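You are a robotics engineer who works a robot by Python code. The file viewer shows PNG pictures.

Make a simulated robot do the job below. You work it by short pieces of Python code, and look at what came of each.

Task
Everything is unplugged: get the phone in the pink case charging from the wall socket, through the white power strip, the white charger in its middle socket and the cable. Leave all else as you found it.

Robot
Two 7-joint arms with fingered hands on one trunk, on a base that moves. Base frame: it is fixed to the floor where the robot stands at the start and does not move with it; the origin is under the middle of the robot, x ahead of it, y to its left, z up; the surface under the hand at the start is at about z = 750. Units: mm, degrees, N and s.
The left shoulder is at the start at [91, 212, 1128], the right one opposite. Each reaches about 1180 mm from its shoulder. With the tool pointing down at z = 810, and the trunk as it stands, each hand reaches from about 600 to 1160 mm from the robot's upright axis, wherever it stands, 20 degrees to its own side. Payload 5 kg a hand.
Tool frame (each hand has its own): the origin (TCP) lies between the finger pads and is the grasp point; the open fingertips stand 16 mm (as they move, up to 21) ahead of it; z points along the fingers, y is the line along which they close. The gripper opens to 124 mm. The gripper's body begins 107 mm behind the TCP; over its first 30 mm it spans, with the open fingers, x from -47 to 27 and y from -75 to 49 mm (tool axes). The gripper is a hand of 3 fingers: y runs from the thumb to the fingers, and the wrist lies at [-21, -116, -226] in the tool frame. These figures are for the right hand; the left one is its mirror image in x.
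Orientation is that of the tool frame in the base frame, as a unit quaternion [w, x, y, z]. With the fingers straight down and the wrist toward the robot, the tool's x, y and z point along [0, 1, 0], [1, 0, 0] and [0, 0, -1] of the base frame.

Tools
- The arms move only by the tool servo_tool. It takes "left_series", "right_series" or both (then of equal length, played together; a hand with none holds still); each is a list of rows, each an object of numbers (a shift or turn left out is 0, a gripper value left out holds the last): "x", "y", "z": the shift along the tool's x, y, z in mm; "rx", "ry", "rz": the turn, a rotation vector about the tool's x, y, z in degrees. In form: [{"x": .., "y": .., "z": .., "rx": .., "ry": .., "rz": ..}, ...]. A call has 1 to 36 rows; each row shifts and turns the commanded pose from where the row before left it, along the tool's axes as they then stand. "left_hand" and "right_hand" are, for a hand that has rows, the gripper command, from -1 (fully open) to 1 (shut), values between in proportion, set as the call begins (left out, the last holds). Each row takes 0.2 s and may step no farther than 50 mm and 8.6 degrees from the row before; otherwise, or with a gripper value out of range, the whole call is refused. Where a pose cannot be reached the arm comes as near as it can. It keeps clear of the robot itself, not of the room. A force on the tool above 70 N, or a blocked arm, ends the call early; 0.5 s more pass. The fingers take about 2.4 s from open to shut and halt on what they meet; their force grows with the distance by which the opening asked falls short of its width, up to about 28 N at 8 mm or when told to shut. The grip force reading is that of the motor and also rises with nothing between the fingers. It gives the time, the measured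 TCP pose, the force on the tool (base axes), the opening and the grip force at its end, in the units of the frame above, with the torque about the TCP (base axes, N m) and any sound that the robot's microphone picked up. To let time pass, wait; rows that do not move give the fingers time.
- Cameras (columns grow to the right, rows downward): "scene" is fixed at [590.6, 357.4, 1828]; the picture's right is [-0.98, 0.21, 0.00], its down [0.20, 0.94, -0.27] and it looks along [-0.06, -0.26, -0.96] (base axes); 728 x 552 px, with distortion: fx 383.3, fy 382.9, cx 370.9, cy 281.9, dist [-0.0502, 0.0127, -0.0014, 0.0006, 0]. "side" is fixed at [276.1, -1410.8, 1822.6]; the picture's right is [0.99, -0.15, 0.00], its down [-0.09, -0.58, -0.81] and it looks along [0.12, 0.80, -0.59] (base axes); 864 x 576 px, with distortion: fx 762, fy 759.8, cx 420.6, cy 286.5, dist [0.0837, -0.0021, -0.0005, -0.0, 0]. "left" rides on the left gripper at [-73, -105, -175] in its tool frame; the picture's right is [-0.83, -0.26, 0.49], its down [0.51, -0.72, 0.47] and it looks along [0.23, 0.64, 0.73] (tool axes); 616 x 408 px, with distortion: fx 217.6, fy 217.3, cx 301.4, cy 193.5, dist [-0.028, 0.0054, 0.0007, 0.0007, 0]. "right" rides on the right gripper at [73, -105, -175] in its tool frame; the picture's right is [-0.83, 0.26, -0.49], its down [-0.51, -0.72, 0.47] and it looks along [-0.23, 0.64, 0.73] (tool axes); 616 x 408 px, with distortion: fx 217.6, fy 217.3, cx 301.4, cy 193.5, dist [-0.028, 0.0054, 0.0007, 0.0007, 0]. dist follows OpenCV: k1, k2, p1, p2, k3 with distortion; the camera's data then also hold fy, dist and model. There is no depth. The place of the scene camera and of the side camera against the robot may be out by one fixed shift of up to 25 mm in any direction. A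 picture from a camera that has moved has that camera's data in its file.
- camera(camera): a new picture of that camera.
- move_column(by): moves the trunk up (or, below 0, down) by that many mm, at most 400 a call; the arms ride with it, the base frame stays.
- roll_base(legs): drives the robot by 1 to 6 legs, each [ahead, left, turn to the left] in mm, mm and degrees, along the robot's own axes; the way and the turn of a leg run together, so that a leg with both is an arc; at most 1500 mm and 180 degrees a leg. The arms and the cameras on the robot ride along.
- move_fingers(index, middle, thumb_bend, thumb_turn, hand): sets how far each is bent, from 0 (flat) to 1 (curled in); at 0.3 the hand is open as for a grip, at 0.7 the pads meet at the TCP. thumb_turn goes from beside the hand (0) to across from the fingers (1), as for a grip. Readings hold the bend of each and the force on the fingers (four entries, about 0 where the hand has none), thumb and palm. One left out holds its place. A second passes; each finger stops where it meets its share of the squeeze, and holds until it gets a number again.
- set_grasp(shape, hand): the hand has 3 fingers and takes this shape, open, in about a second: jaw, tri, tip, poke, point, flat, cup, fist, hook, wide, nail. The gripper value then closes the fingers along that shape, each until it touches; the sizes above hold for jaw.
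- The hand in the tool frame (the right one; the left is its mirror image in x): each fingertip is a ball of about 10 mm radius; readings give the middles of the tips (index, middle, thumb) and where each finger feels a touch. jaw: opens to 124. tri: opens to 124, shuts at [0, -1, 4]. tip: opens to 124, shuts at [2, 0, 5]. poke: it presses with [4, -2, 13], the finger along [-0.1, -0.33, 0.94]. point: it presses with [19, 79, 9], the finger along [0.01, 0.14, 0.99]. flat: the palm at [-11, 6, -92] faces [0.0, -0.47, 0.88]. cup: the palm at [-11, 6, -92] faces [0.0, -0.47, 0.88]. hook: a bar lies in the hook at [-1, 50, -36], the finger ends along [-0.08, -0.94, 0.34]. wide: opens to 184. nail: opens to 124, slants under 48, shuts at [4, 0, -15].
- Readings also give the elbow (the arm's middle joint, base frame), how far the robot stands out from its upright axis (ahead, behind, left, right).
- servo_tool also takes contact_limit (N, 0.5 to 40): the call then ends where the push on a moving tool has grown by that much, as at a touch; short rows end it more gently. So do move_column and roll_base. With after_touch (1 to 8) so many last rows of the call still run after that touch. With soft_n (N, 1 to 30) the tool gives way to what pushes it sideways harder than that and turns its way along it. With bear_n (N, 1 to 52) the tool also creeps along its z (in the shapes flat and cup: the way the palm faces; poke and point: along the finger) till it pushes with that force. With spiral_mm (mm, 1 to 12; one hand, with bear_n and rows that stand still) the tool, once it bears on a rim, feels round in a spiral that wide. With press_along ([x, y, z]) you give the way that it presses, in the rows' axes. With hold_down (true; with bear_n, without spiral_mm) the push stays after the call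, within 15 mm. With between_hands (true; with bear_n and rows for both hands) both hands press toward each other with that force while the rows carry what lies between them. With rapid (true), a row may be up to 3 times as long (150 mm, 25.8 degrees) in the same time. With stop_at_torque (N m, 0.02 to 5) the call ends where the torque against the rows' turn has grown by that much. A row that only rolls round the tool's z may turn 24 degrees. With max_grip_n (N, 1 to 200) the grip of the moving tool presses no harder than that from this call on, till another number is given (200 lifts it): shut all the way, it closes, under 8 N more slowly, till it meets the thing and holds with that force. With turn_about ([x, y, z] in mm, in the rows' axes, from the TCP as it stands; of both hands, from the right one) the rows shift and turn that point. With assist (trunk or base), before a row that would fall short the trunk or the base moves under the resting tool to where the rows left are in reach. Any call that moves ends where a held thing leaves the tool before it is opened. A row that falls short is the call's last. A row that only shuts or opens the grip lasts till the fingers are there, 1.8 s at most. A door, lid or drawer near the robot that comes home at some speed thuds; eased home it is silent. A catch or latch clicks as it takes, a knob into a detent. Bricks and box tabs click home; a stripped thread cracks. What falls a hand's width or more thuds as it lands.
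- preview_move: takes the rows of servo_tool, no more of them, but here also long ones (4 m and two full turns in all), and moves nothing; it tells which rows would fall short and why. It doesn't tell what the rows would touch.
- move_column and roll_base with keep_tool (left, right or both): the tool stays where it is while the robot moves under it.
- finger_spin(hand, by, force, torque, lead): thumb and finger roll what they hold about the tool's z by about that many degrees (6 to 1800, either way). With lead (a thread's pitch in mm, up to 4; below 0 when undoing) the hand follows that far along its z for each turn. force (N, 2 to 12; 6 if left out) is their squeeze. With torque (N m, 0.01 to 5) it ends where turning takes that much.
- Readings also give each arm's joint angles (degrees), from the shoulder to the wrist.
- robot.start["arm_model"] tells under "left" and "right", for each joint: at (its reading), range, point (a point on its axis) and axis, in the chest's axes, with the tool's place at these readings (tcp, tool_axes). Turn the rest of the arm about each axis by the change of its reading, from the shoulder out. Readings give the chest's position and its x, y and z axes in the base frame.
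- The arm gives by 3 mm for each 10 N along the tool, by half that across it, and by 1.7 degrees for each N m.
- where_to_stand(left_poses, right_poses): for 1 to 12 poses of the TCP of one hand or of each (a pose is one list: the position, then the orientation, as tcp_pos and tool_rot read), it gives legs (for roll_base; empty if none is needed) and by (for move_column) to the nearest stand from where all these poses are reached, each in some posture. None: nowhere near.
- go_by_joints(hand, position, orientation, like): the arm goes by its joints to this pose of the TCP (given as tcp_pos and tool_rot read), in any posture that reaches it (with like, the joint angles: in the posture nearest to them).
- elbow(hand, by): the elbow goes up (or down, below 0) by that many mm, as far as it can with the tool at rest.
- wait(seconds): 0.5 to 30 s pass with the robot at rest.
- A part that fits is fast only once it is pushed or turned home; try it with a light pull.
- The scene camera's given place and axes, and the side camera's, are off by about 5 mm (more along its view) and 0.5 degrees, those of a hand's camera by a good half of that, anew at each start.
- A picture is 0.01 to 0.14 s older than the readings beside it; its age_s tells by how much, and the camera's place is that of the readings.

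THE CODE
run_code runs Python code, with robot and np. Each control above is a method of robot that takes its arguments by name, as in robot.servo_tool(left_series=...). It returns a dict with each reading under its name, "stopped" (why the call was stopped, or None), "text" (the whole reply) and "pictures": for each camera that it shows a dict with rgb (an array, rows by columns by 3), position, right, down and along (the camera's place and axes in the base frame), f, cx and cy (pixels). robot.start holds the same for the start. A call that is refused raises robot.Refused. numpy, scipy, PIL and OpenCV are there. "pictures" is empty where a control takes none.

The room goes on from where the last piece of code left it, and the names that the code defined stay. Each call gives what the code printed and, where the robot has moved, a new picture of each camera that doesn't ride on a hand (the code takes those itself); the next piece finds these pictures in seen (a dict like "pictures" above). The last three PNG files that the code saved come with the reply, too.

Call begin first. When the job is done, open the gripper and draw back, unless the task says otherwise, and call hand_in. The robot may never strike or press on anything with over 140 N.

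Request:
begin()

```text
The code runs in /workdir/runs/start0.
clock: 0.0
left_tcp_pos: [732.5, -68.7, 978.4]
left_tool_rot: [0.001, 0.707, 0.708, 0.0]
left_ft_force: [-0.2, -1.5, 0.6]
left_moment: [-0.01, 0.01, 0.03]
left_width: 123.8
left_gripper_force: 0.1
left_shape: jaw
left_bend: [0.3, 0.3, 0.3, 0.97]
left_finger forces: [0.1, 0.0, 0.0, 0.0, 0.0, 0.2]
left_fingertips: [[-8.4, 70.6, 4.1], [15.3, 72.6, 5.8], [-0.6, -72.4, 1.4]]
left_joint angles: [96.8, 12.6, -48.3, 109.4, 30.2, -115.2, 57.1]
left_elbow: [521.3, 290.6, 933.7]
right_tcp_pos: [409.2, -494.1, 937.1]
right_tool_rot: [0.0, 0.707, 0.707, 0.001]
right_ft_force: [-0.5, -0.7, 0.0]
right_moment: [-0.02, 0.02, 0.0]
right_width: 123.6
right_gripper_force: 0.0
right_shape: jaw
right_bend: [0.3, 0.3, 0.3, 0.97]
right_finger forces: [0.1, 0.1, 0.0, 0.0, 0.0, 0.0]
right_fingertips: [[8.7, 71.2, 4.0], [-16.0, 72.2, 4.4], [-0.4, -71.8, 2.0]]
right_joint angles: [49.6, 146.3, -52.6, 142.4, 37.4, -2.1, 83.1]
right_elbow: [11.5, -500.9, 1500.2]
trunk travel left (down, up): [-319.0, 245.0]
robot x, y, heading: [-3.4, -4.0, 0.1]
stands out: [829.0, 291.0, 373.0, 605.0]
chest position: [75.6, -0.1, 1138.8]
chest axes: [[0.8281, 0.0, -0.5605], [0.0, 1.0, 0.0], [0.5605, 0.0, 0.8281]]
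at 0 s; pictures: scene, side
```

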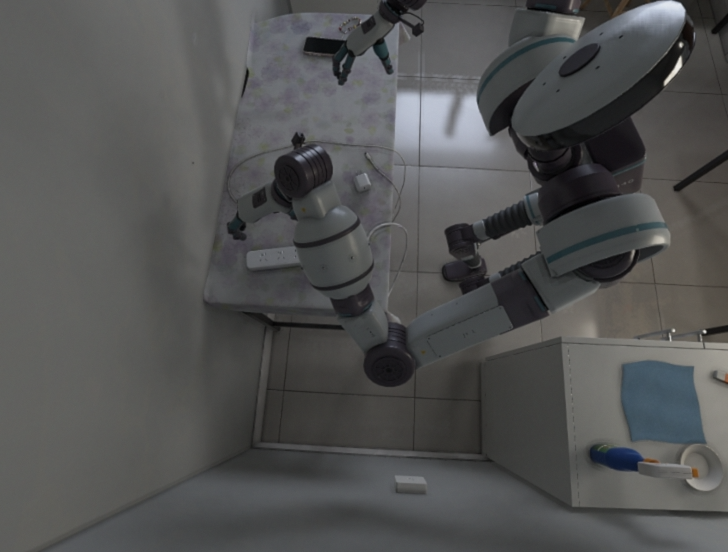

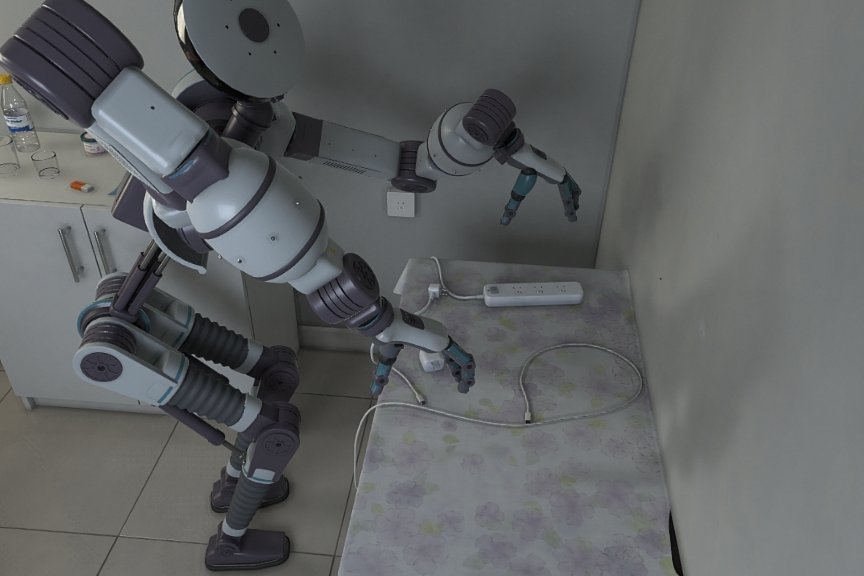

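```python
from PIL import Image
import cv2, json
print(robot.start.keys())
print(robot.start['arm_model'])
def save(name, rgb, s=1, crop=None):
    im = rgb
    if crop: 
        x0,y0,x1,y1 = crop
        im = rgb[y0:y1,x0:x1]
    im = cv2.resize(np.ascontiguousarray(im), None, fx=s, fy=s, interpolation=cv2.INTER_CUBIC)
    Image.fromarray(im).save(name)
P = robot.start['pictures']
for k,v in P.items():
    print(k, {a:b for a,b in v.items() if a!='rgb'})
l = robot.camera(camera='left'); r = robot.camera(camera='right')
print(l.keys())
print({a:b for a,b in l['pictures']['left'].items() if a!='rgb'})
save('l.png', l['pictures']['left']['rgb'],2)
save('r.png', r['pictures']['right']['rgb'],2)
save('s.png', P['side']['rgb'],3,(340,170,700,480))
```

```text
dict_keys(['stopped', 'text', 'clock', 'left_tcp_pos', 'left_tool_rot', 'left_ft_force', 'left_moment', 'left_width', 'left_gripper_force', 'left_shape', 'left_bend', 'left_finger forces', 'left_fingertips', 'left_joint angles', 'left_elbow', 'right_tcp_pos', 'right_tool_rot', 'right_ft_force', 'right_moment', 'right_width', 'right_gripper_force', 'right_shape', 'right_bend', 'right_finger forces', 'right_fingertips', 'right_joint angles', 'right_elbow', 'trunk travel left (down, up)', 'robot x, y, heading', 'stands out', 'chest position', 'chest axes', 'pictures', 'arm_model'])
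{'left': {'at': [96.77, 12.63, -48.31, 109.41, 30.15, -115.17, 57.08], 'range': [[-66.0, 170.0], [-23.0, 147.0], [-147.0, 147.0], [2.0, 144.0], [-164.0, 164.0], [-115.0, 115.0], [-172.0, 172.0]], 'point': [[20.0, 127.9, 0.0], [20.0, 211.7, 0.0], [159.1, 243.1, 16.5], [486.6, 290.2, 79.4], [486.1, 181.5, 176.6], [413.1, -46.7, 357.7], [465.1, -46.7, 339.8]], 'axis': [[0.0, -1.0, 0.0], [-0.1179, 0.0, 0.993], [-0.969, -0.2187, -0.115], [0.2325, -0.649, -0.7244], [0.2429, 0.76, -0.6029], [-0.272, -0.5432, -0.7943], [-0.946, -0.0001, 0.3241]], 'slides': [False, False, False, False, False, False, False], 'tcp': [635.4, -68.0, 235.8], 'tool_axes': [[0.0, 1.0, 0.0003], [0.8281, -0.0002, 0.5605], [0.5605, 0.0003, -0.8281]]}, 'right': {'at': [49.62, 146.32, -52.55, 142.37, 37.37, -2.09, 83.08], 'range': [[-66.0, 170.0], [-23.0, 147.0], [-147.0, 147.0], [2.0, 144.0], [-164.0, 164.0], [-115.0, 115.0], [-172.0, 172.0]], 'point': [[20.0, -128.0, 0.0], [20.0, -211.7, 0.0], [-71.0, -291.3, 77.4], [-257.1, -500.8, 264.3], [-116.4, -526.6, 236.2], [168.1, -515.9, 140.6], [220.2, -515.9, 122.9]], 'axis': [[0.0, -1.0, 0.0], [-0.6478, 0.0, -0.7618], [-0.6339, -0.5546, 0.5391], [0.2574, 0.506, 0.8232], [0.9473, 0.0359, -0.3183], [0.3203, -0.121, 0.9396], [0.9465, -0.0003, -0.3227]], 'slides': [False, False, False, False, False, False, False], 'tcp': [390.6, -494.6, 19.1], 'tool_axes': [[0.0004, 1.0, 0.0005], [0.8273, -0.0006, 0.5617], [0.5617, 0.0002, -0.8273]]}}
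scene {'position': array([ 590.6,  357.4, 1828. ]), 'right': array([-0.9773,  0.212 ,  0.    ]), 'down': array([ 0.2045,  0.9423, -0.2651]), 'along': array([-0.0562, -0.2591, -0.9642]), 'f': 383.3, 'cx': 370.9, 'cy': 281.9, 'fy': 382.9, 'dist': array([-0.0502,  0.0127, -0.0014,  0.0006,  0.    ]), 'model': 'radial', 'age_s': 0.046}
right {'position': array([ 303.1, -421.7, 1110.6]), 'right': array([ 0.2609, -0.8304,  0.4925]), 'down': array([-0.7202, -0.5072, -0.4734]), 'along': array([ 0.6428, -0.2311, -0.7303]), 'f': 217.6, 'cx': 301.4, 'cy': 193.5, 'fy': 217.3, 'dist': array([-0.028 ,  0.0054,  0.0007,  0.0007,  0.    ]), 'model': 'radial', 'age_s': 0.036}
left {'position': array([ 627. , -141.6, 1153.3]), 'right': array([-0.2622, -0.8304, -0.4916]), 'down': array([-0.7223,  0.5067, -0.4706]), 'along': array([ 0.64  ,  0.2317, -0.7327]), 'f': 217.6, 'cx': 301.4, 'cy': 193.5, 'fy': 217.3, 'dist': array([-0.028 ,  0.0054,  0.0007,  0.0007,  0.    ]), 'model': 'radial', 'age_s': 0.048}
side {'position': array([  276.1, -1410.8,  1822.6]), 'right': array([ 0.9889, -0.1488,  0.    ]), 'down': array([-0.0872, -0.5797, -0.8102]), 'along': array([ 0.1205,  0.8012, -0.5862]), 'f': 762.0, 'cx': 420.6, 'cy': 286.5, 'fy': 759.8, 'dist': array([ 0.0837, -0.0021, -0.0005, -0.    ,  0.    ]), 'model': 'radial', 'age_s': 0.024}
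dict_keys(['stopped', 'text', 'taken', 'pictures'])
{'position': array([ 627. , -141.6, 1153.3]), 'right': array([-0.2622, -0.8304, -0.4916]), 'down': array([-0.7223,  0.5067, -0.4706]), 'along': array([ 0.64  ,  0.2317, -0.7327]), 'f': 217.6, 'cx': 301.4, 'cy': 193.5, 'fy': 217.3, 'dist': array([-0.028 ,  0.0054,  0.0007,  0.0007,  0.    ]), 'model': 'radial', 'age_s': 0.048}
at 0 s; pictures: l.png, r.png, s.png
```

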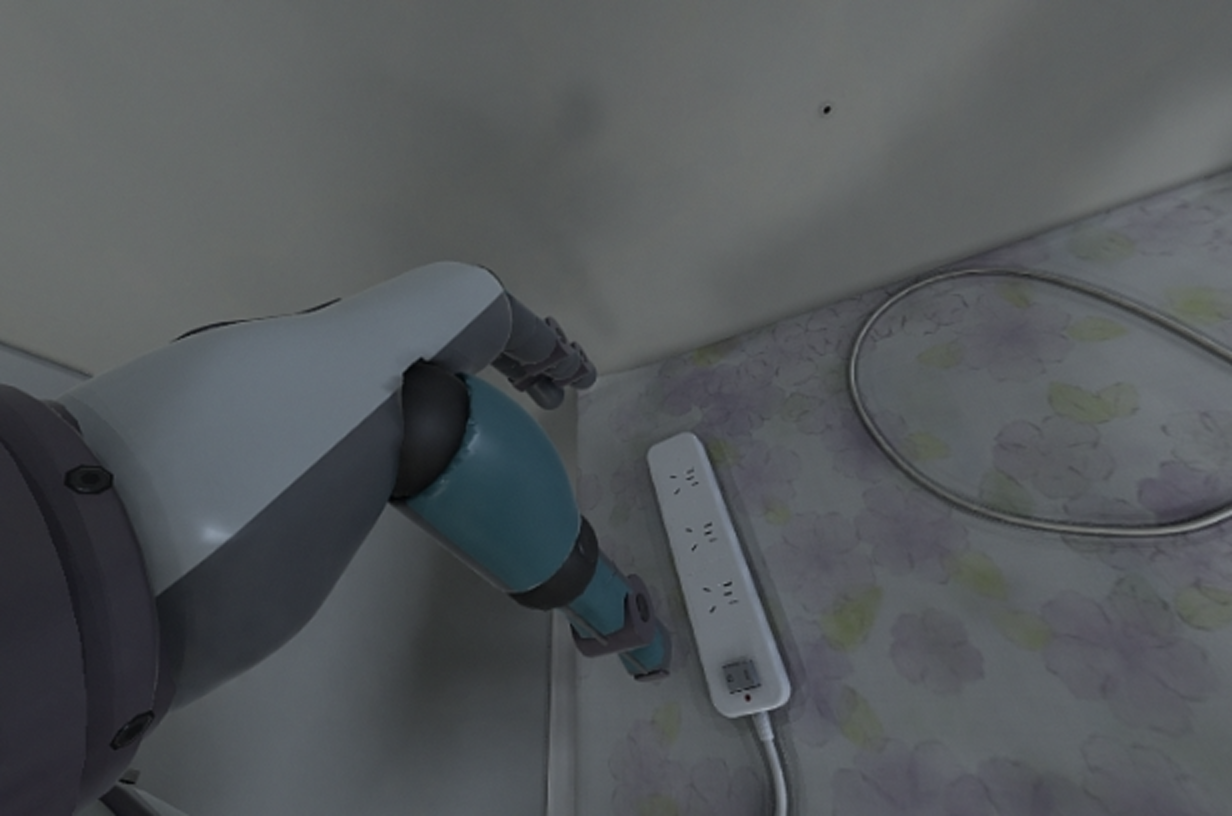

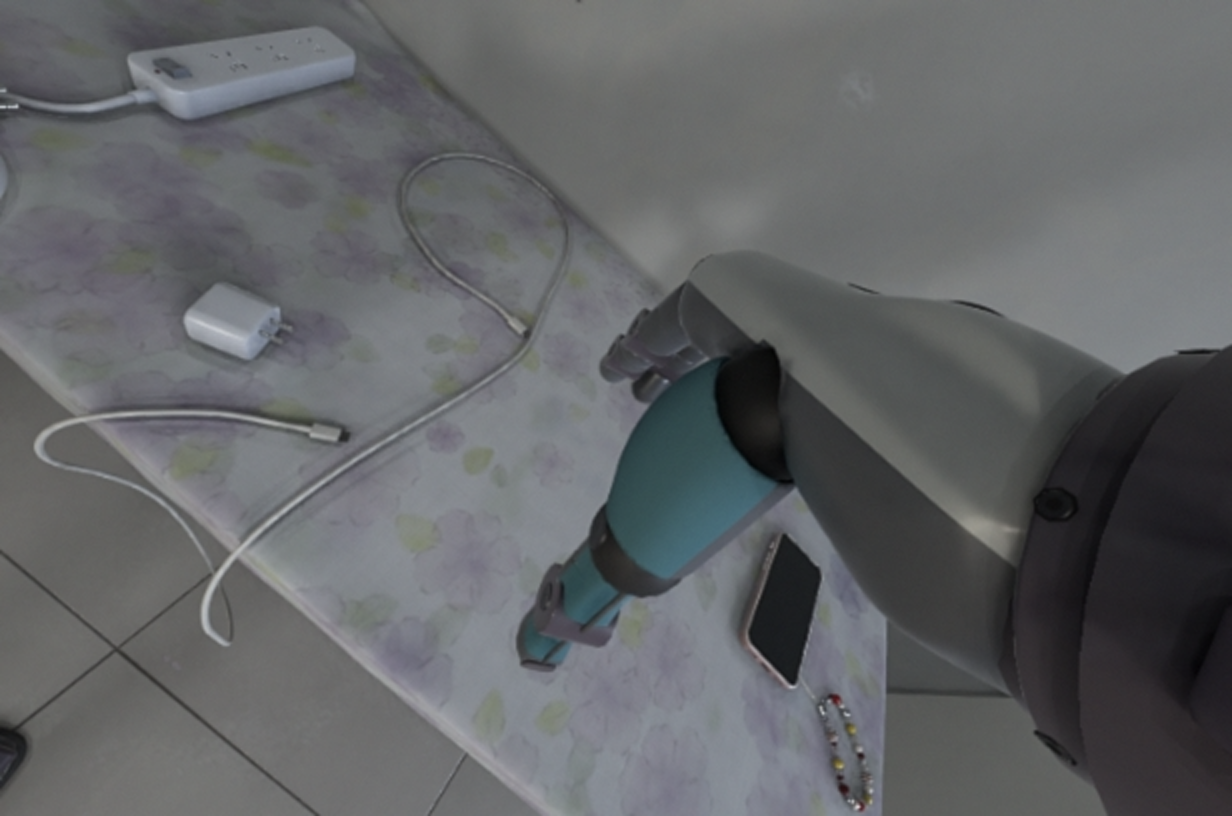

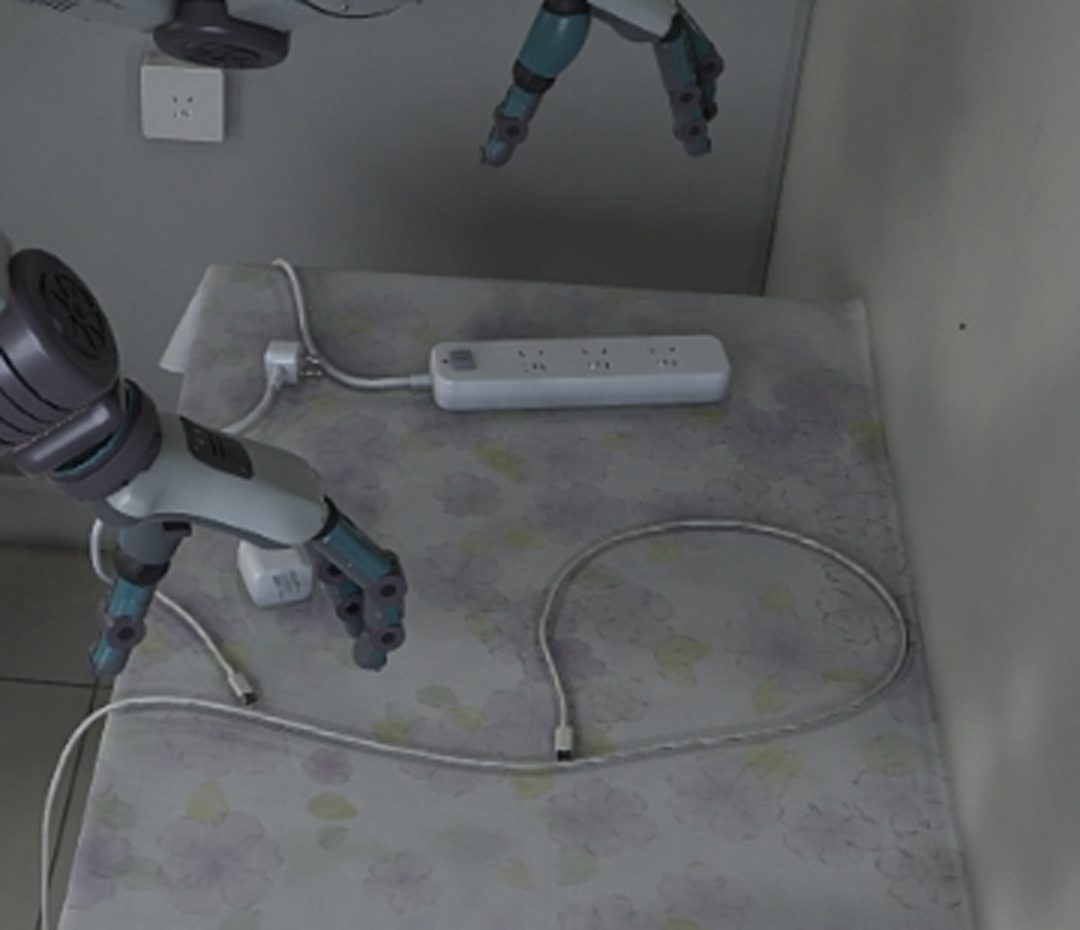

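```python
from scipy.spatial.transform import Rotation as Rot
np.set_printoptions(precision=2, suppress=True)
def K(c): return np.array([[c['f'],0,c['cx']],[0,c['fy'],c['cy']],[0,0,1]])
def Rc(c):
    M=np.stack([c['right'],c['down'],c['along']],1)
    u,s,vt=np.linalg.svd(M); return u@vt
def ray(c,u,v):
    p=cv2.undistortPointsIter(np.array([[[u,v]]],float),K(c),np.array(c['dist'],float),None,None,(3,50,1e-9))[0,0]
    d=Rc(c)@np.array([p[0],p[1],1]); return np.array(c['position'],float), d/np.linalg.norm(d)
def onz(c,u,v,z):
    o,d=ray(c,u,v); return o+d*(z-o[2])/d[2]
def onplane(c,u,v,p0,n):
    o,d=ray(c,u,v); return o+d*np.dot(np.array(p0)-o,n)/np.dot(d,n)
def proj(c,X):
    X=np.atleast_2d(np.array(X,float))
    Y=(X-c['position'])@Rc(c)
    p,_=cv2.projectPoints(Y,np.zeros(3),np.zeros(3),K(c),np.array(c['dist'],float))
    return p[:,0,:].squeeze()
def tri(obs):
    A=np.zeros((3,3));b=np.zeros(3)
    rs=[ray(c,u,v) for c,u,v in obs]
    for o,d in rs:
        M=np.eye(3)-np.outer(d,d);A+=M;b+=M@o
    X=np.linalg.solve(A,b)
    res=[np.linalg.norm((np.eye(3)-np.outer(d,d))@(X-o)) for o,d in rs]
    return X,np.array(res)
L0=l['pictures']['left'];R0=r['pictures']['right'];SC=P['scene'];SD=P['side']
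print('socket',tri([(SC,410,485),(SD,401,205)]))
print('strip mid',tri([(L0,350,267),(R0,136,26),(SD,340+596/3,170+358/3)]))
print('usb near', tri([(R0,170,217),(SD,340+247/3,170+697/3)]))
print('usb far', tri([(R0,263,166),(SD,340+563/3,170+755/3)]))
print('charger', onz(R0,115,157,775), onz(SC,362,181,775))
print('phone', [onz(R0,u/2,v/2,758) for u,v in [(783,535),(820,572),(793,686),(745,635)]])
print('plug', onz(SD,340+283/3,170+360/3,765))
print('table corners', [onz(SD,340+u/3,170+v/3,750) for u,v in [(210,265),(862,298),(60,930),(975,930)]], [onz(SC,u,v,750) for u,v in [(205,300),(255,20),(398,15)]])
print('wall', onz(SC,255,447,0), onz(SC,485,457,0), onz(SC,267,327,0))
print('cab', onz(SC,563,338,850), onz(SC,483,362,0))
save('a.png', SC['rgb'],3,(190,0,500,340))
save('b.png', SD['rgb'],8,(370,180,470,330))
```

```text
socket (array([532.24, 651.  , 633.76]), array([7.73, 7.73]))
strip mid (array([749.15, -60.54, 790.39]), array([2.26, 5.21, 6.41]))
usb near (array([ 436.17, -350.04,  764.32]), array([3.43, 3.43]))
usb far (array([ 626.38, -429.19,  760.8 ]), array([4.46, 4.46]))
charger [ 470.44 -240.63  775.  ] [ 487.67 -246.63  775.  ]
phone [array([ 562.05, -806.86,  758.  ]), array([ 542.17, -867.74,  758.  ]), array([ 410.15, -820.6 ,  758.  ]), array([ 434.78, -756.02,  758.  ])]
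plug [523.4   15.91 765.  ]
table corners [array([488.25, 179.73, 750.  ]), array([1010.88,   50.82,  750.  ]), array([ 303.52, -508.  ,  750.  ]), array([ 835.01, -584.69,  750.  ])] [array([1010.95,   19.13,  750.  ]), array([  734.17, -1004.76,   750.  ]), array([ 213.03, -912.01,  750.  ])]
wall [1154.93  507.36    0.  ] [159.62 765.75   0.  ] [1020.8   -19.35    0.  ]
cab [ 82.18 346.45 850.  ] [ 51.68 360.85   0.  ]
at 0 s; pictures: a.png, b.png
```

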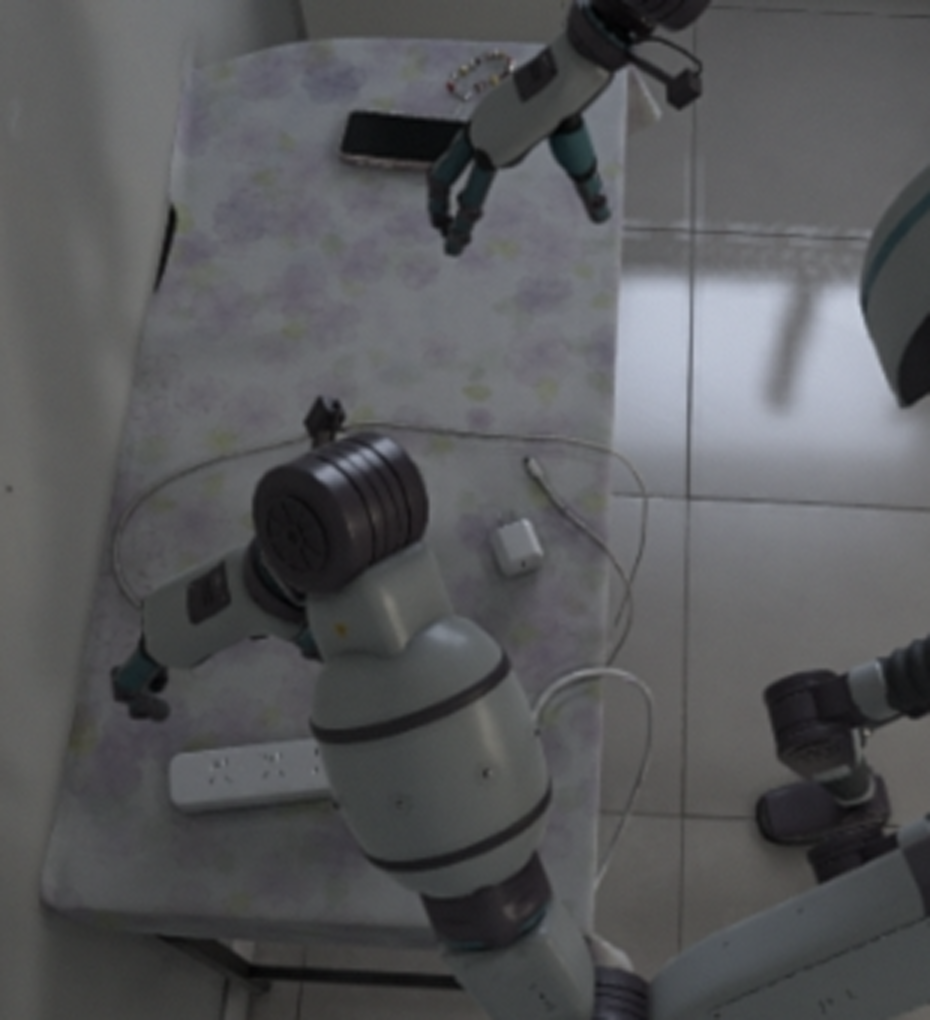

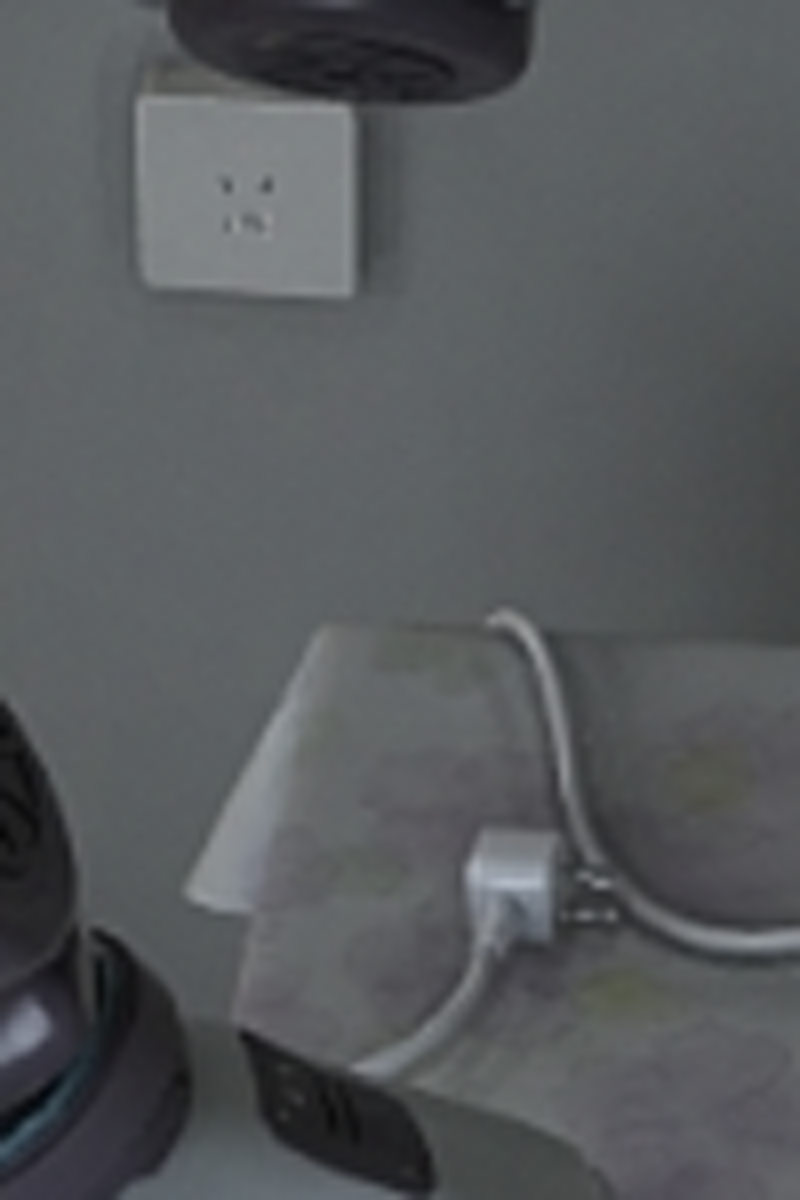

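```python
import time, pickle
S=dict(robot.start)
def upd(res):
    global S
    for k,v in res.items():
        if k not in ('pictures',): S[k]=v
    return res
def q2R(q): return Rot.from_quat([q[1],q[2],q[3],q[0]]).as_matrix()
def R2q(R):
    q=Rot.from_matrix(R).as_quat(); return [float(q[3]),float(q[0]),float(q[1]),float(q[2])]
def pose(h): return np.array(S[h+'_tcp_pos'],float), q2R(S[h+'_tool_rot'])
def Rz(a): return Rot.from_euler('z',a,degrees=True).as_matrix()
def Rv(ax,a): ax=np.array(ax,float); return Rot.from_rotvec(ax/np.linalg.norm(ax)*np.radians(a)).as_matrix()
DOWN=np.array([[0,1,0],[1,0,0],[0,0,-1]],float).T
def unit(v): v=np.array(v,float); return v/np.linalg.norm(v)
def mkrows(p0,R0_,p1,R1,step=35,rstep=7,n=None):
    rv=Rot.from_matrix(R0_.T@R1).as_rotvec()
    if n is None: n=int(max(1,np.ceil(np.linalg.norm(p1-p0)/step),np.ceil(np.degrees(np.linalg.norm(rv))/rstep)))
    rows=[];R=R0_.copy()
    for i in range(n):
        d=R.T@((p1-p0)/n); w=np.degrees(rv/n)
        rows.append(dict(x=float(d[0]),y=float(d[1]),z=float(d[2]),rx=float(w[0]),ry=float(w[1]),rz=float(w[2])))
        R=R@Rot.from_rotvec(rv/n).as_matrix()
    return rows
def brief(h):
    p,R=pose(h)
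    print(h,'t',S['clock'],'p',p,'y',R[:,1],'z',R[:,2],'F',S[h+'_ft_force'],'w',S[h+'_width'],'g',S[h+'_gripper_force'],'J',S[h+'_joint angles'],'el',S[h+'_elbow'],'stop',S.get('stopped'))
def servo(h,rows,grip=None,**kw):
    a={h+'_series':rows}
    if grip is not None: a[h+'_hand']=grip
    return upd(robot.servo_tool(**a,**kw))
def move(h,p1,R1=None,step=35,rstep=7,grip=None,quiet=False,**kw):
    p0,R0_=pose(h); p1=np.array(p1,float)
    if R1 is None: R1=R0_
    rows=mkrows(p0,R0_,p1,R1,step,rstep)
    for i in range(0,len(rows),36):
        res=servo(h,rows[i:i+36],grip,**kw)
        if res['stopped']: break
    p,R=pose(h)
    if not quiet:
        brief(h); print('   err',p-p1,round(np.degrees(Rot.from_matrix(R.T@R1).magnitude()),2))
    return res
def prev(h,p1,R1=None):
    p0,R0_=pose(h); p1=np.array(p1,float)
    if R1 is None: R1=R0_
    rows=mkrows(p0,R0_,p1,R1,48,8.4)
    if len(rows)>36: rows=mkrows(p0,R0_,p1,R1,n=36)
    res=robot.preview_move(**{h+'_series':rows}); print(res['text']); return res
PICS={}
def cam(name,key=None):
    c=robot.camera(camera=name)['pictures'][name]
    if name in('left','right'):
        c['tcp'],c['R']=pose(name); c['hand']=name
    if key: PICS[key]=c
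    return c
def bright(rgb,g=None):
    im=rgb.astype(np.float32); lo,hi=np.percentile(im,0.2),np.percentile(im,99.9)
    return np.clip((im-lo)/(hi-lo+1e-6)*255,0,255).astype(np.uint8)
def zoom(name,c,u,v,w=60,h=None,s=None,pts=None,grid=True):
    h=h or w
    x0=int(max(0,round(u-w)));y0=int(max(0,round(v-h)));x1=int(min(c['rgb'].shape[1],round(u+w)));y1=int(min(c['rgb'].shape[0],round(v+h)))
    s=s or int(1000/(2*max(w,h)))
    im=cv2.resize(bright(c['rgb'][y0:y1,x0:x1]),None,fx=s,fy=s,interpolation=cv2.INTER_CUBIC)
    if grid:
        st=10 if w<=70 else 20
        for x in range((x0//st+1)*st,x1,st):
            X=int((x-x0+.5)*s); cv2.line(im,(X,0),(X,10),(255,255,0),1); cv2.putText(im,str(x),(X-14,24),0,0.45,(255,255,0),1)
        for y in range((y0//st+1)*st,y1,st):
            Y=int((y-y0+.5)*s); cv2.line(im,(0,Y),(10,Y),(255,255,0),1); cv2.putText(im,str(y),(12,Y+5),0,0.45,(255,255,0),1)
    if pts is not None:
        for p in np.atleast_2d(pts):
            cv2.circle(im,(int((p[0]-x0+.5)*s),int((p[1]-y0+.5)*s)),3,(255,0,0),-1)
    Image.fromarray(im).save(name); print(name,'origin',x0,y0,'scale',s)
    return im
e1=Rz(-14)@[1,0,0]; e2=Rz(-14)@[0,1,0]; ez=np.array([0,0,1.])
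r_=prev('left',[620,60,900],Rz(-14)@DOWN)
print(r_.keys())
r_=prev('left',[560,90,880],Rz(-14)@DOWN)
r_=prev('right',[470,-330,860],Rz(-14)@DOWN)
```

```text
every row is in reach
left fingertips at the last pose, as now bent (base frame): [[687.0, 35.0, 896.0], [694.0, 59.0, 895.0], [551.0, 78.0, 898.0]]
dict_keys(['stopped', 'text', 'every row is in reach', 'left fingertips at the last pose, as now bent (base frame)', 'pictures'])
every row is in reach
left fingertips at the last pose, as now bent (base frame): [[627.0, 65.0, 876.0], [634.0, 89.0, 875.0], [491.0, 109.0, 878.0]]
right hand would fall short: row 1, 2, 3, 4 (row 1: joint 4 at its end (1 is at the shoulder); short by 30.0 mm and 2.0 degrees; the last pose is in reach with the trunk moved by 150.0 mm; with assist the robot looks for a place from which the rows are in reach)
right fingertips at the last pose, as now bent (base frame): [[541.0, -339.0, 855.0], [536.0, -364.0, 854.0], [400.0, -313.0, 857.0]]
at 0 s; pictures: scene, side
```

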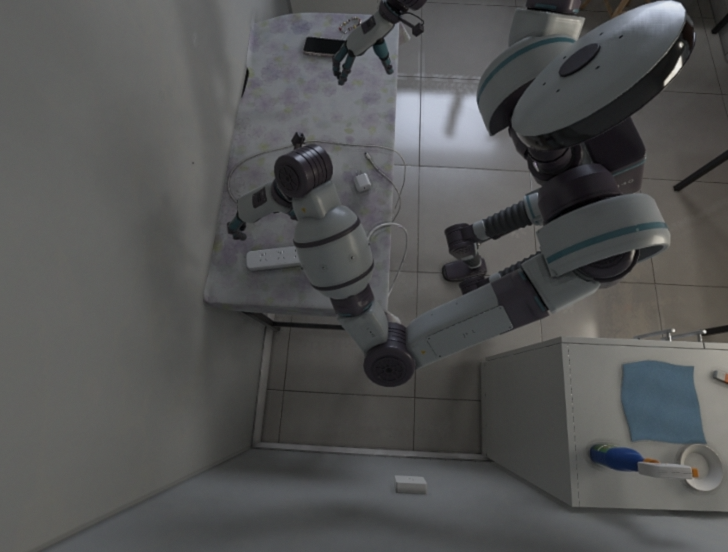

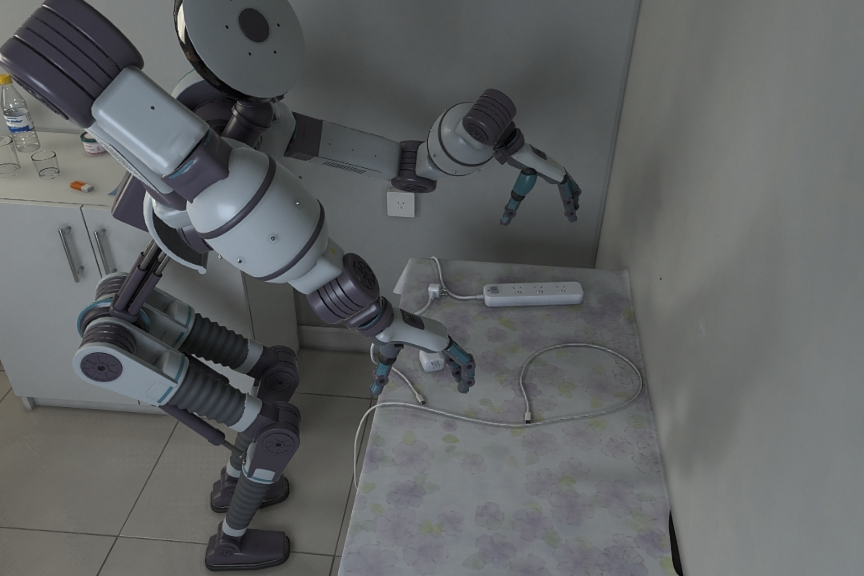

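```python
res=upd(robot.move_column(by=180)); print(res['text'])
AM=robot.start['arm_model']
def chest(): 
    C=np.array(S['chest axes'],float).T
    u,s,vt=np.linalg.svd(C)
    return np.array(S['chest position'],float), u@vt
def fk(h,q,ch=None):
    m=AM[h]; cp,cR=ch or chest()
    R=np.eye(3); t=np.zeros(3); pts=[];axs=[]
    for i in range(7):
        a=unit(m['axis'][i]); p=np.array(m['point'][i])
        pts.append(R@p+t); axs.append(R@a)
        Ri=Rot.from_rotvec(a*np.radians(q[i]-m['at'][i])).as_matrix()
        t=R@(p-Ri@p)+t; R=R@Ri
    tcp=R@np.array(m['tcp'])+t; TR=R@np.array(m['tool_axes']).T
    return cR@tcp+cp, cR@TR, np.array(pts)@cR.T+cp, np.array(axs)@cR.T
for h in('left','right'):
    p,R,pts,ax=fk(h,S[h+'_joint angles']); print(p,pose(h)[0]); print(pts); print((pts-p)@R, ax@R)
```

```text
clock: 2.8
left_tcp_pos: [733.6, -68.6, 1157.3]
left_tool_rot: [-0.001, 0.708, 0.706, -0.001]
left_ft_force: [-0.3, -1.0, 1.6]
left_moment: [0.0, 0.03, 0.01]
left_width: 123.8
left_gripper_force: 0.0
left_shape: jaw
left_bend: [0.3, 0.3, 0.3, 0.97]
left_finger forces: [0.0, 0.0, 0.0, 0.0, 0.1, 0.1]
left_fingertips: [[-8.4, 70.6, 4.1], [15.3, 72.6, 5.8], [-0.6, -72.4, 1.4]]
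left_joint angles: [78.3, 7.0, -41.0, 103.3, 21.2, -114.2, 46.6]
left_elbow: [471.7, 247.9, 1083.4]
right_tcp_pos: [410.2, -495.3, 1114.6]
right_tool_rot: [-0.001, 0.708, 0.706, 0.001]
right_ft_force: [-0.1, 0.1, 0.8]
right_moment: [0.02, 0.04, 0.02]
right_width: 123.9
right_gripper_force: 0.0
right_shape: jaw
right_bend: [0.3, 0.3, 0.3, 0.97]
right_finger forces: [0.0, 0.0, 0.0, 0.0, 0.1, 0.0]
right_fingertips: [[8.7, 71.2, 4.0], [-16.0, 72.2, 4.4], [-0.4, -71.8, 2.0]]
right_joint angles: [31.5, 142.7, -46.3, 139.1, 53.1, -4.9, 70.5]
right_elbow: [0.3, -520.2, 1676.0]
trunk travel left (down, up): [-499.0, 65.0]
robot x, y, heading: [-3.3, -4.1, 0.1]
stands out: [829.0, 260.0, 327.0, 630.0]
chest position: [31.9, -0.7, 1318.3]
chest axes: [[0.9407, 0.0001, -0.3392], [0.0, 1.0, 0.0003], [0.3392, -0.0003, 0.9407]]
[ 733.27  -69.27 1156.86] [ 733.6  -68.6 1157.3]
[[  50.71  127.2  1311.56]
 [  50.72  211.   1311.58]
 [ 172.16  228.53 1237.07]
 [ 472.07  246.05 1084.84]
 [ 541.63  151.37 1171.22]
 [ 618.45  -47.41 1382.85]
 [ 651.3   -47.54 1338.75]]
[[ 195.33 -683.42 -152.18]
 [ 279.13 -683.53 -152.33]
 [ 296.94 -561.81  -78.35]
 [ 315.09 -261.31   72.61]
 [ 220.36 -191.99  -13.91]
 [  21.35 -115.77 -225.54]
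 [  21.33  -82.74 -181.57]] [[-1.    0.    0.  ]
 [-0.    0.52 -0.85]
 [-0.12 -0.85 -0.52]
 [-0.75 -0.26  0.61]
 [ 0.66 -0.25  0.7 ]
 [-0.69 -0.58  0.44]
 [-0.   -0.6  -0.8 ]]
[ 409.03 -495.16 1114.99] [ 410.2 -495.3 1114.6]
[[  50.71 -128.7  1311.48]
 [  50.71 -212.4  1311.45]
 [  27.62 -299.42 1423.26]
 [   1.19 -523.15 1673.67]
 [ 106.15 -541.38 1574.15]
 [ 293.13 -516.89 1340.42]
 [ 326.3  -516.81 1296.52]]
[[ 366.73 -358.37 -195.84]
 [ 283.03 -358.34 -195.98]
 [ 196.23 -381.37 -307.98]
 [ -27.   -407.64 -558.84]
 [ -45.39 -302.71 -459.33]
 [ -21.31 -115.82 -225.5 ]
 [ -21.32  -82.65 -181.59]] [[-1.    0.   -0.  ]
 [-0.   -0.98  0.2 ]
 [-0.6  -0.16 -0.78]
 [ 0.55  0.62 -0.56]
 [ 0.08  0.62  0.78]
 [-0.33  0.75 -0.57]
 [-0.    0.6   0.8 ]]
at 3 s; pictures: scene, side
```

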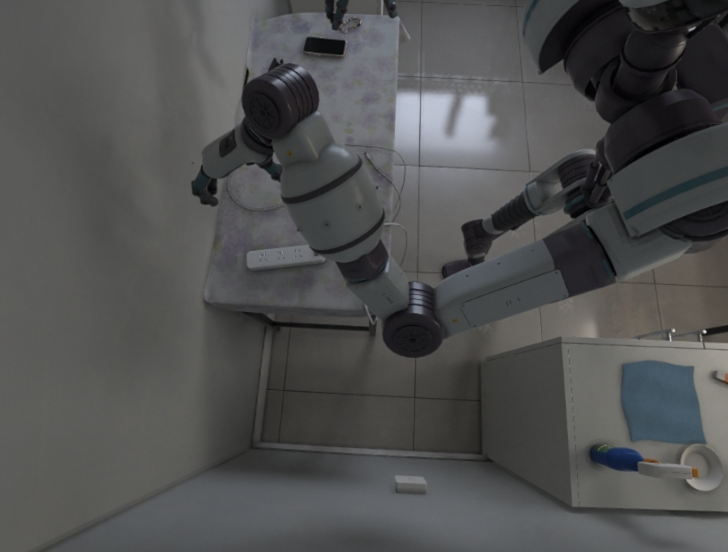

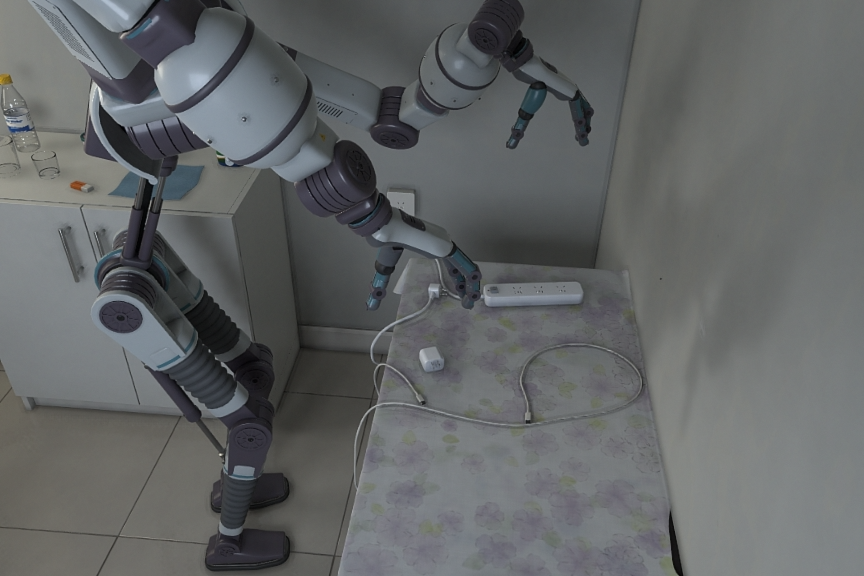

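```python
from scipy.optimize import least_squares
def ik(h,p,R,q0,ch=None,w=0.02):
    lo,hi=np.array(AM[h]['range']).T
    ch=ch or chest()
    q0=np.clip(np.array(q0,float),lo+1,hi-1)
    def f(q):
        pp,RR,_,_=fk(h,q,ch)
        return np.r_[pp-p,300*Rot.from_matrix(R.T@RR).as_rotvec(),w*(q-q0)]
    s=least_squares(f,q0,bounds=(lo,hi),max_nfev=60)
    return s.x,np.linalg.norm(s.fun[:6])
def iks(h,p,R,n=25,ch=None,seed=0,show=True):
    lo,hi=np.array(AM[h]['range']).T; rng=np.random.default_rng(seed); out=[]
    for i in range(n):
        q0=np.array(S[h+'_joint angles']) if i==0 else lo+(hi-lo)*(0.15+0.7*rng.random(7))
        q,e=ik(h,np.array(p,float),R,q0,ch)
        if e<2:
            pts=fk(h,q,ch)[2]; out.append((min((q-lo).min(),(hi-q).min()),q,pts[3],pts[5],i))
    out.sort(key=lambda a:-a[0])
    if show:
        for m,q,el,wr,i in out[:8]: print(i,'margin %.0f'%m,q.round(0),'el',el.round(0),'wr',wr.round(0))
    return out
move('left',[620,70,900],Rz(-14)@DOWN)
c=cam('left','L1'); save('l.png',c['rgb'],2)
```

```text
left t 5.0 p [619.1  71.7 901.2] y [ 0.97 -0.24  0.  ] z [ 0.  0. -1.] F [-0.6, -0.2, -0.1] w 123.8 g 0.0 J [51.2, 35.7, -46.1, 122.6, 24.9, -85.3, 42.5] el [281.2, 467.7, 982.7] stop None
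   err [-0.9  1.7  1.2] 0.22
at 5 s; pictures: scene, side, l.png
```

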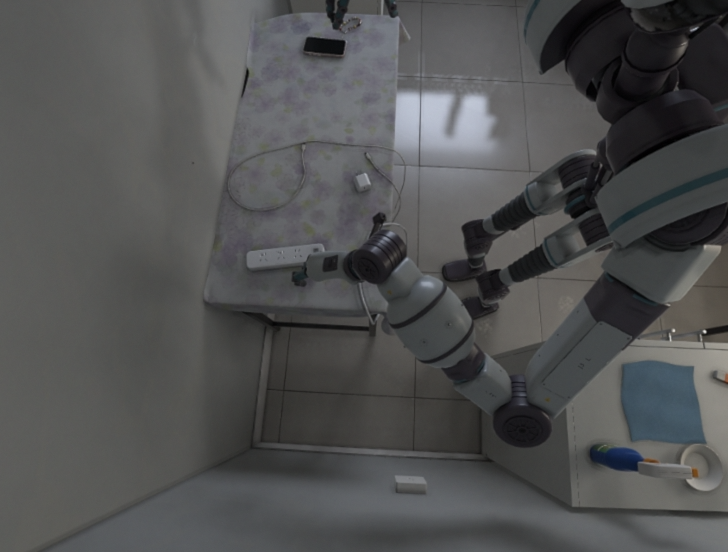

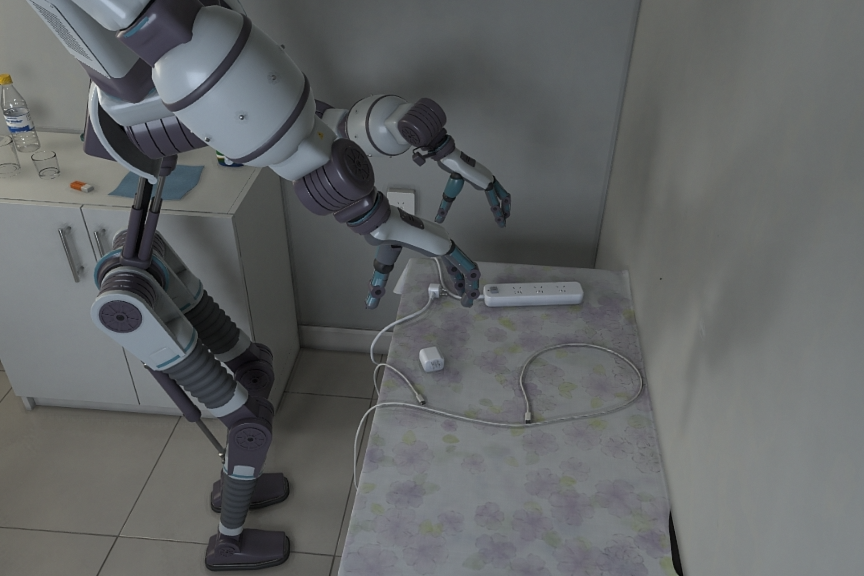

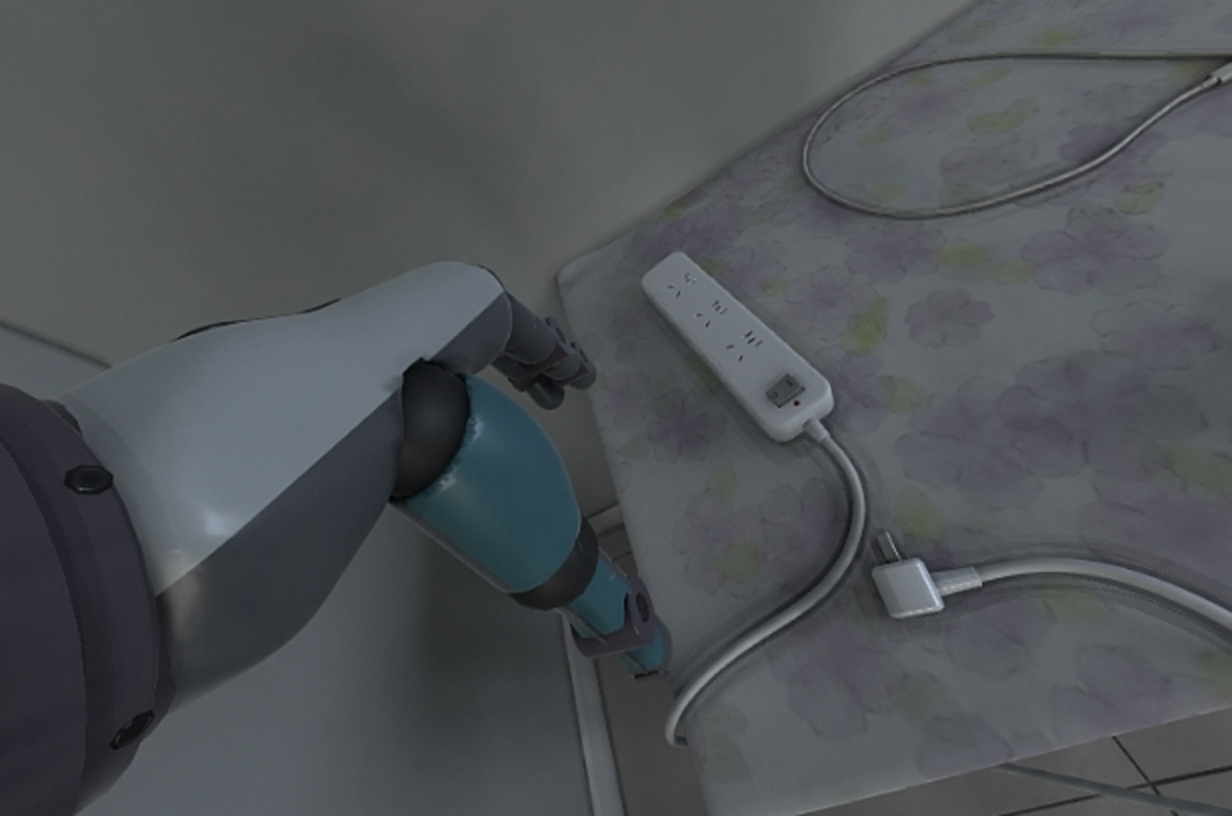

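```python
move('left',[630,70,820],Rz(-14)@DOWN)
c=cam('left','L2'); save('l2.png',c['rgb'],2)
move('left',[770,20,840],Rz(-14)@DOWN)
c=cam('left','L3'); save('l3.png',c['rgb'],2)
move('left',[800,-20,830],Rz(-14)@Rv([0,1,0],25)@DOWN)
c=cam('left','L4'); save('l4.png',c['rgb'],2)
```

```text
left t 5.9 p [631.   70.4 819.1] y [ 0.97 -0.24 -0.  ] z [-0.  0. -1.] F [-0.2, 0.7, -0.1] w 123.8 g 0.0 J [46.9, 34.5, -48.1, 115.6, 20.1, -76.6, 41.3] el [259.6, 461.5, 958.2] stop None
   err [ 1.   0.4 -0.9] 0.12
left t 7.4 p [769.3  16.5 841.7] y [ 0.97 -0.24 -0.01] z [-0.01  0.   -1.  ] F [0.2, -0.7, 0.3] w 123.8 g 0.0 J [59.8, 23.1, -49.2, 94.9, 24.0, -74.2, 35.0] el [356.7, 373.0, 982.3] stop None
   err [-0.7 -3.5  1.7] 0.36
left t 8.7 p [801.5 -17.7 829.4] y [ 0.88 -0.22 -0.41] z [-0.4   0.09 -0.91] F [-0.6, 1.0, 0.8] w 123.8 g 0.1 J [71.8, 10.0, -49.8, 67.6, 37.8, -87.9, 25.3] el [440.2, 267.0, 1035.5] stop None
   err [ 1.5  2.3 -0.6] 0.89
at 9 s; pictures: scene, side, l2.png, l3.png, l4.png
```

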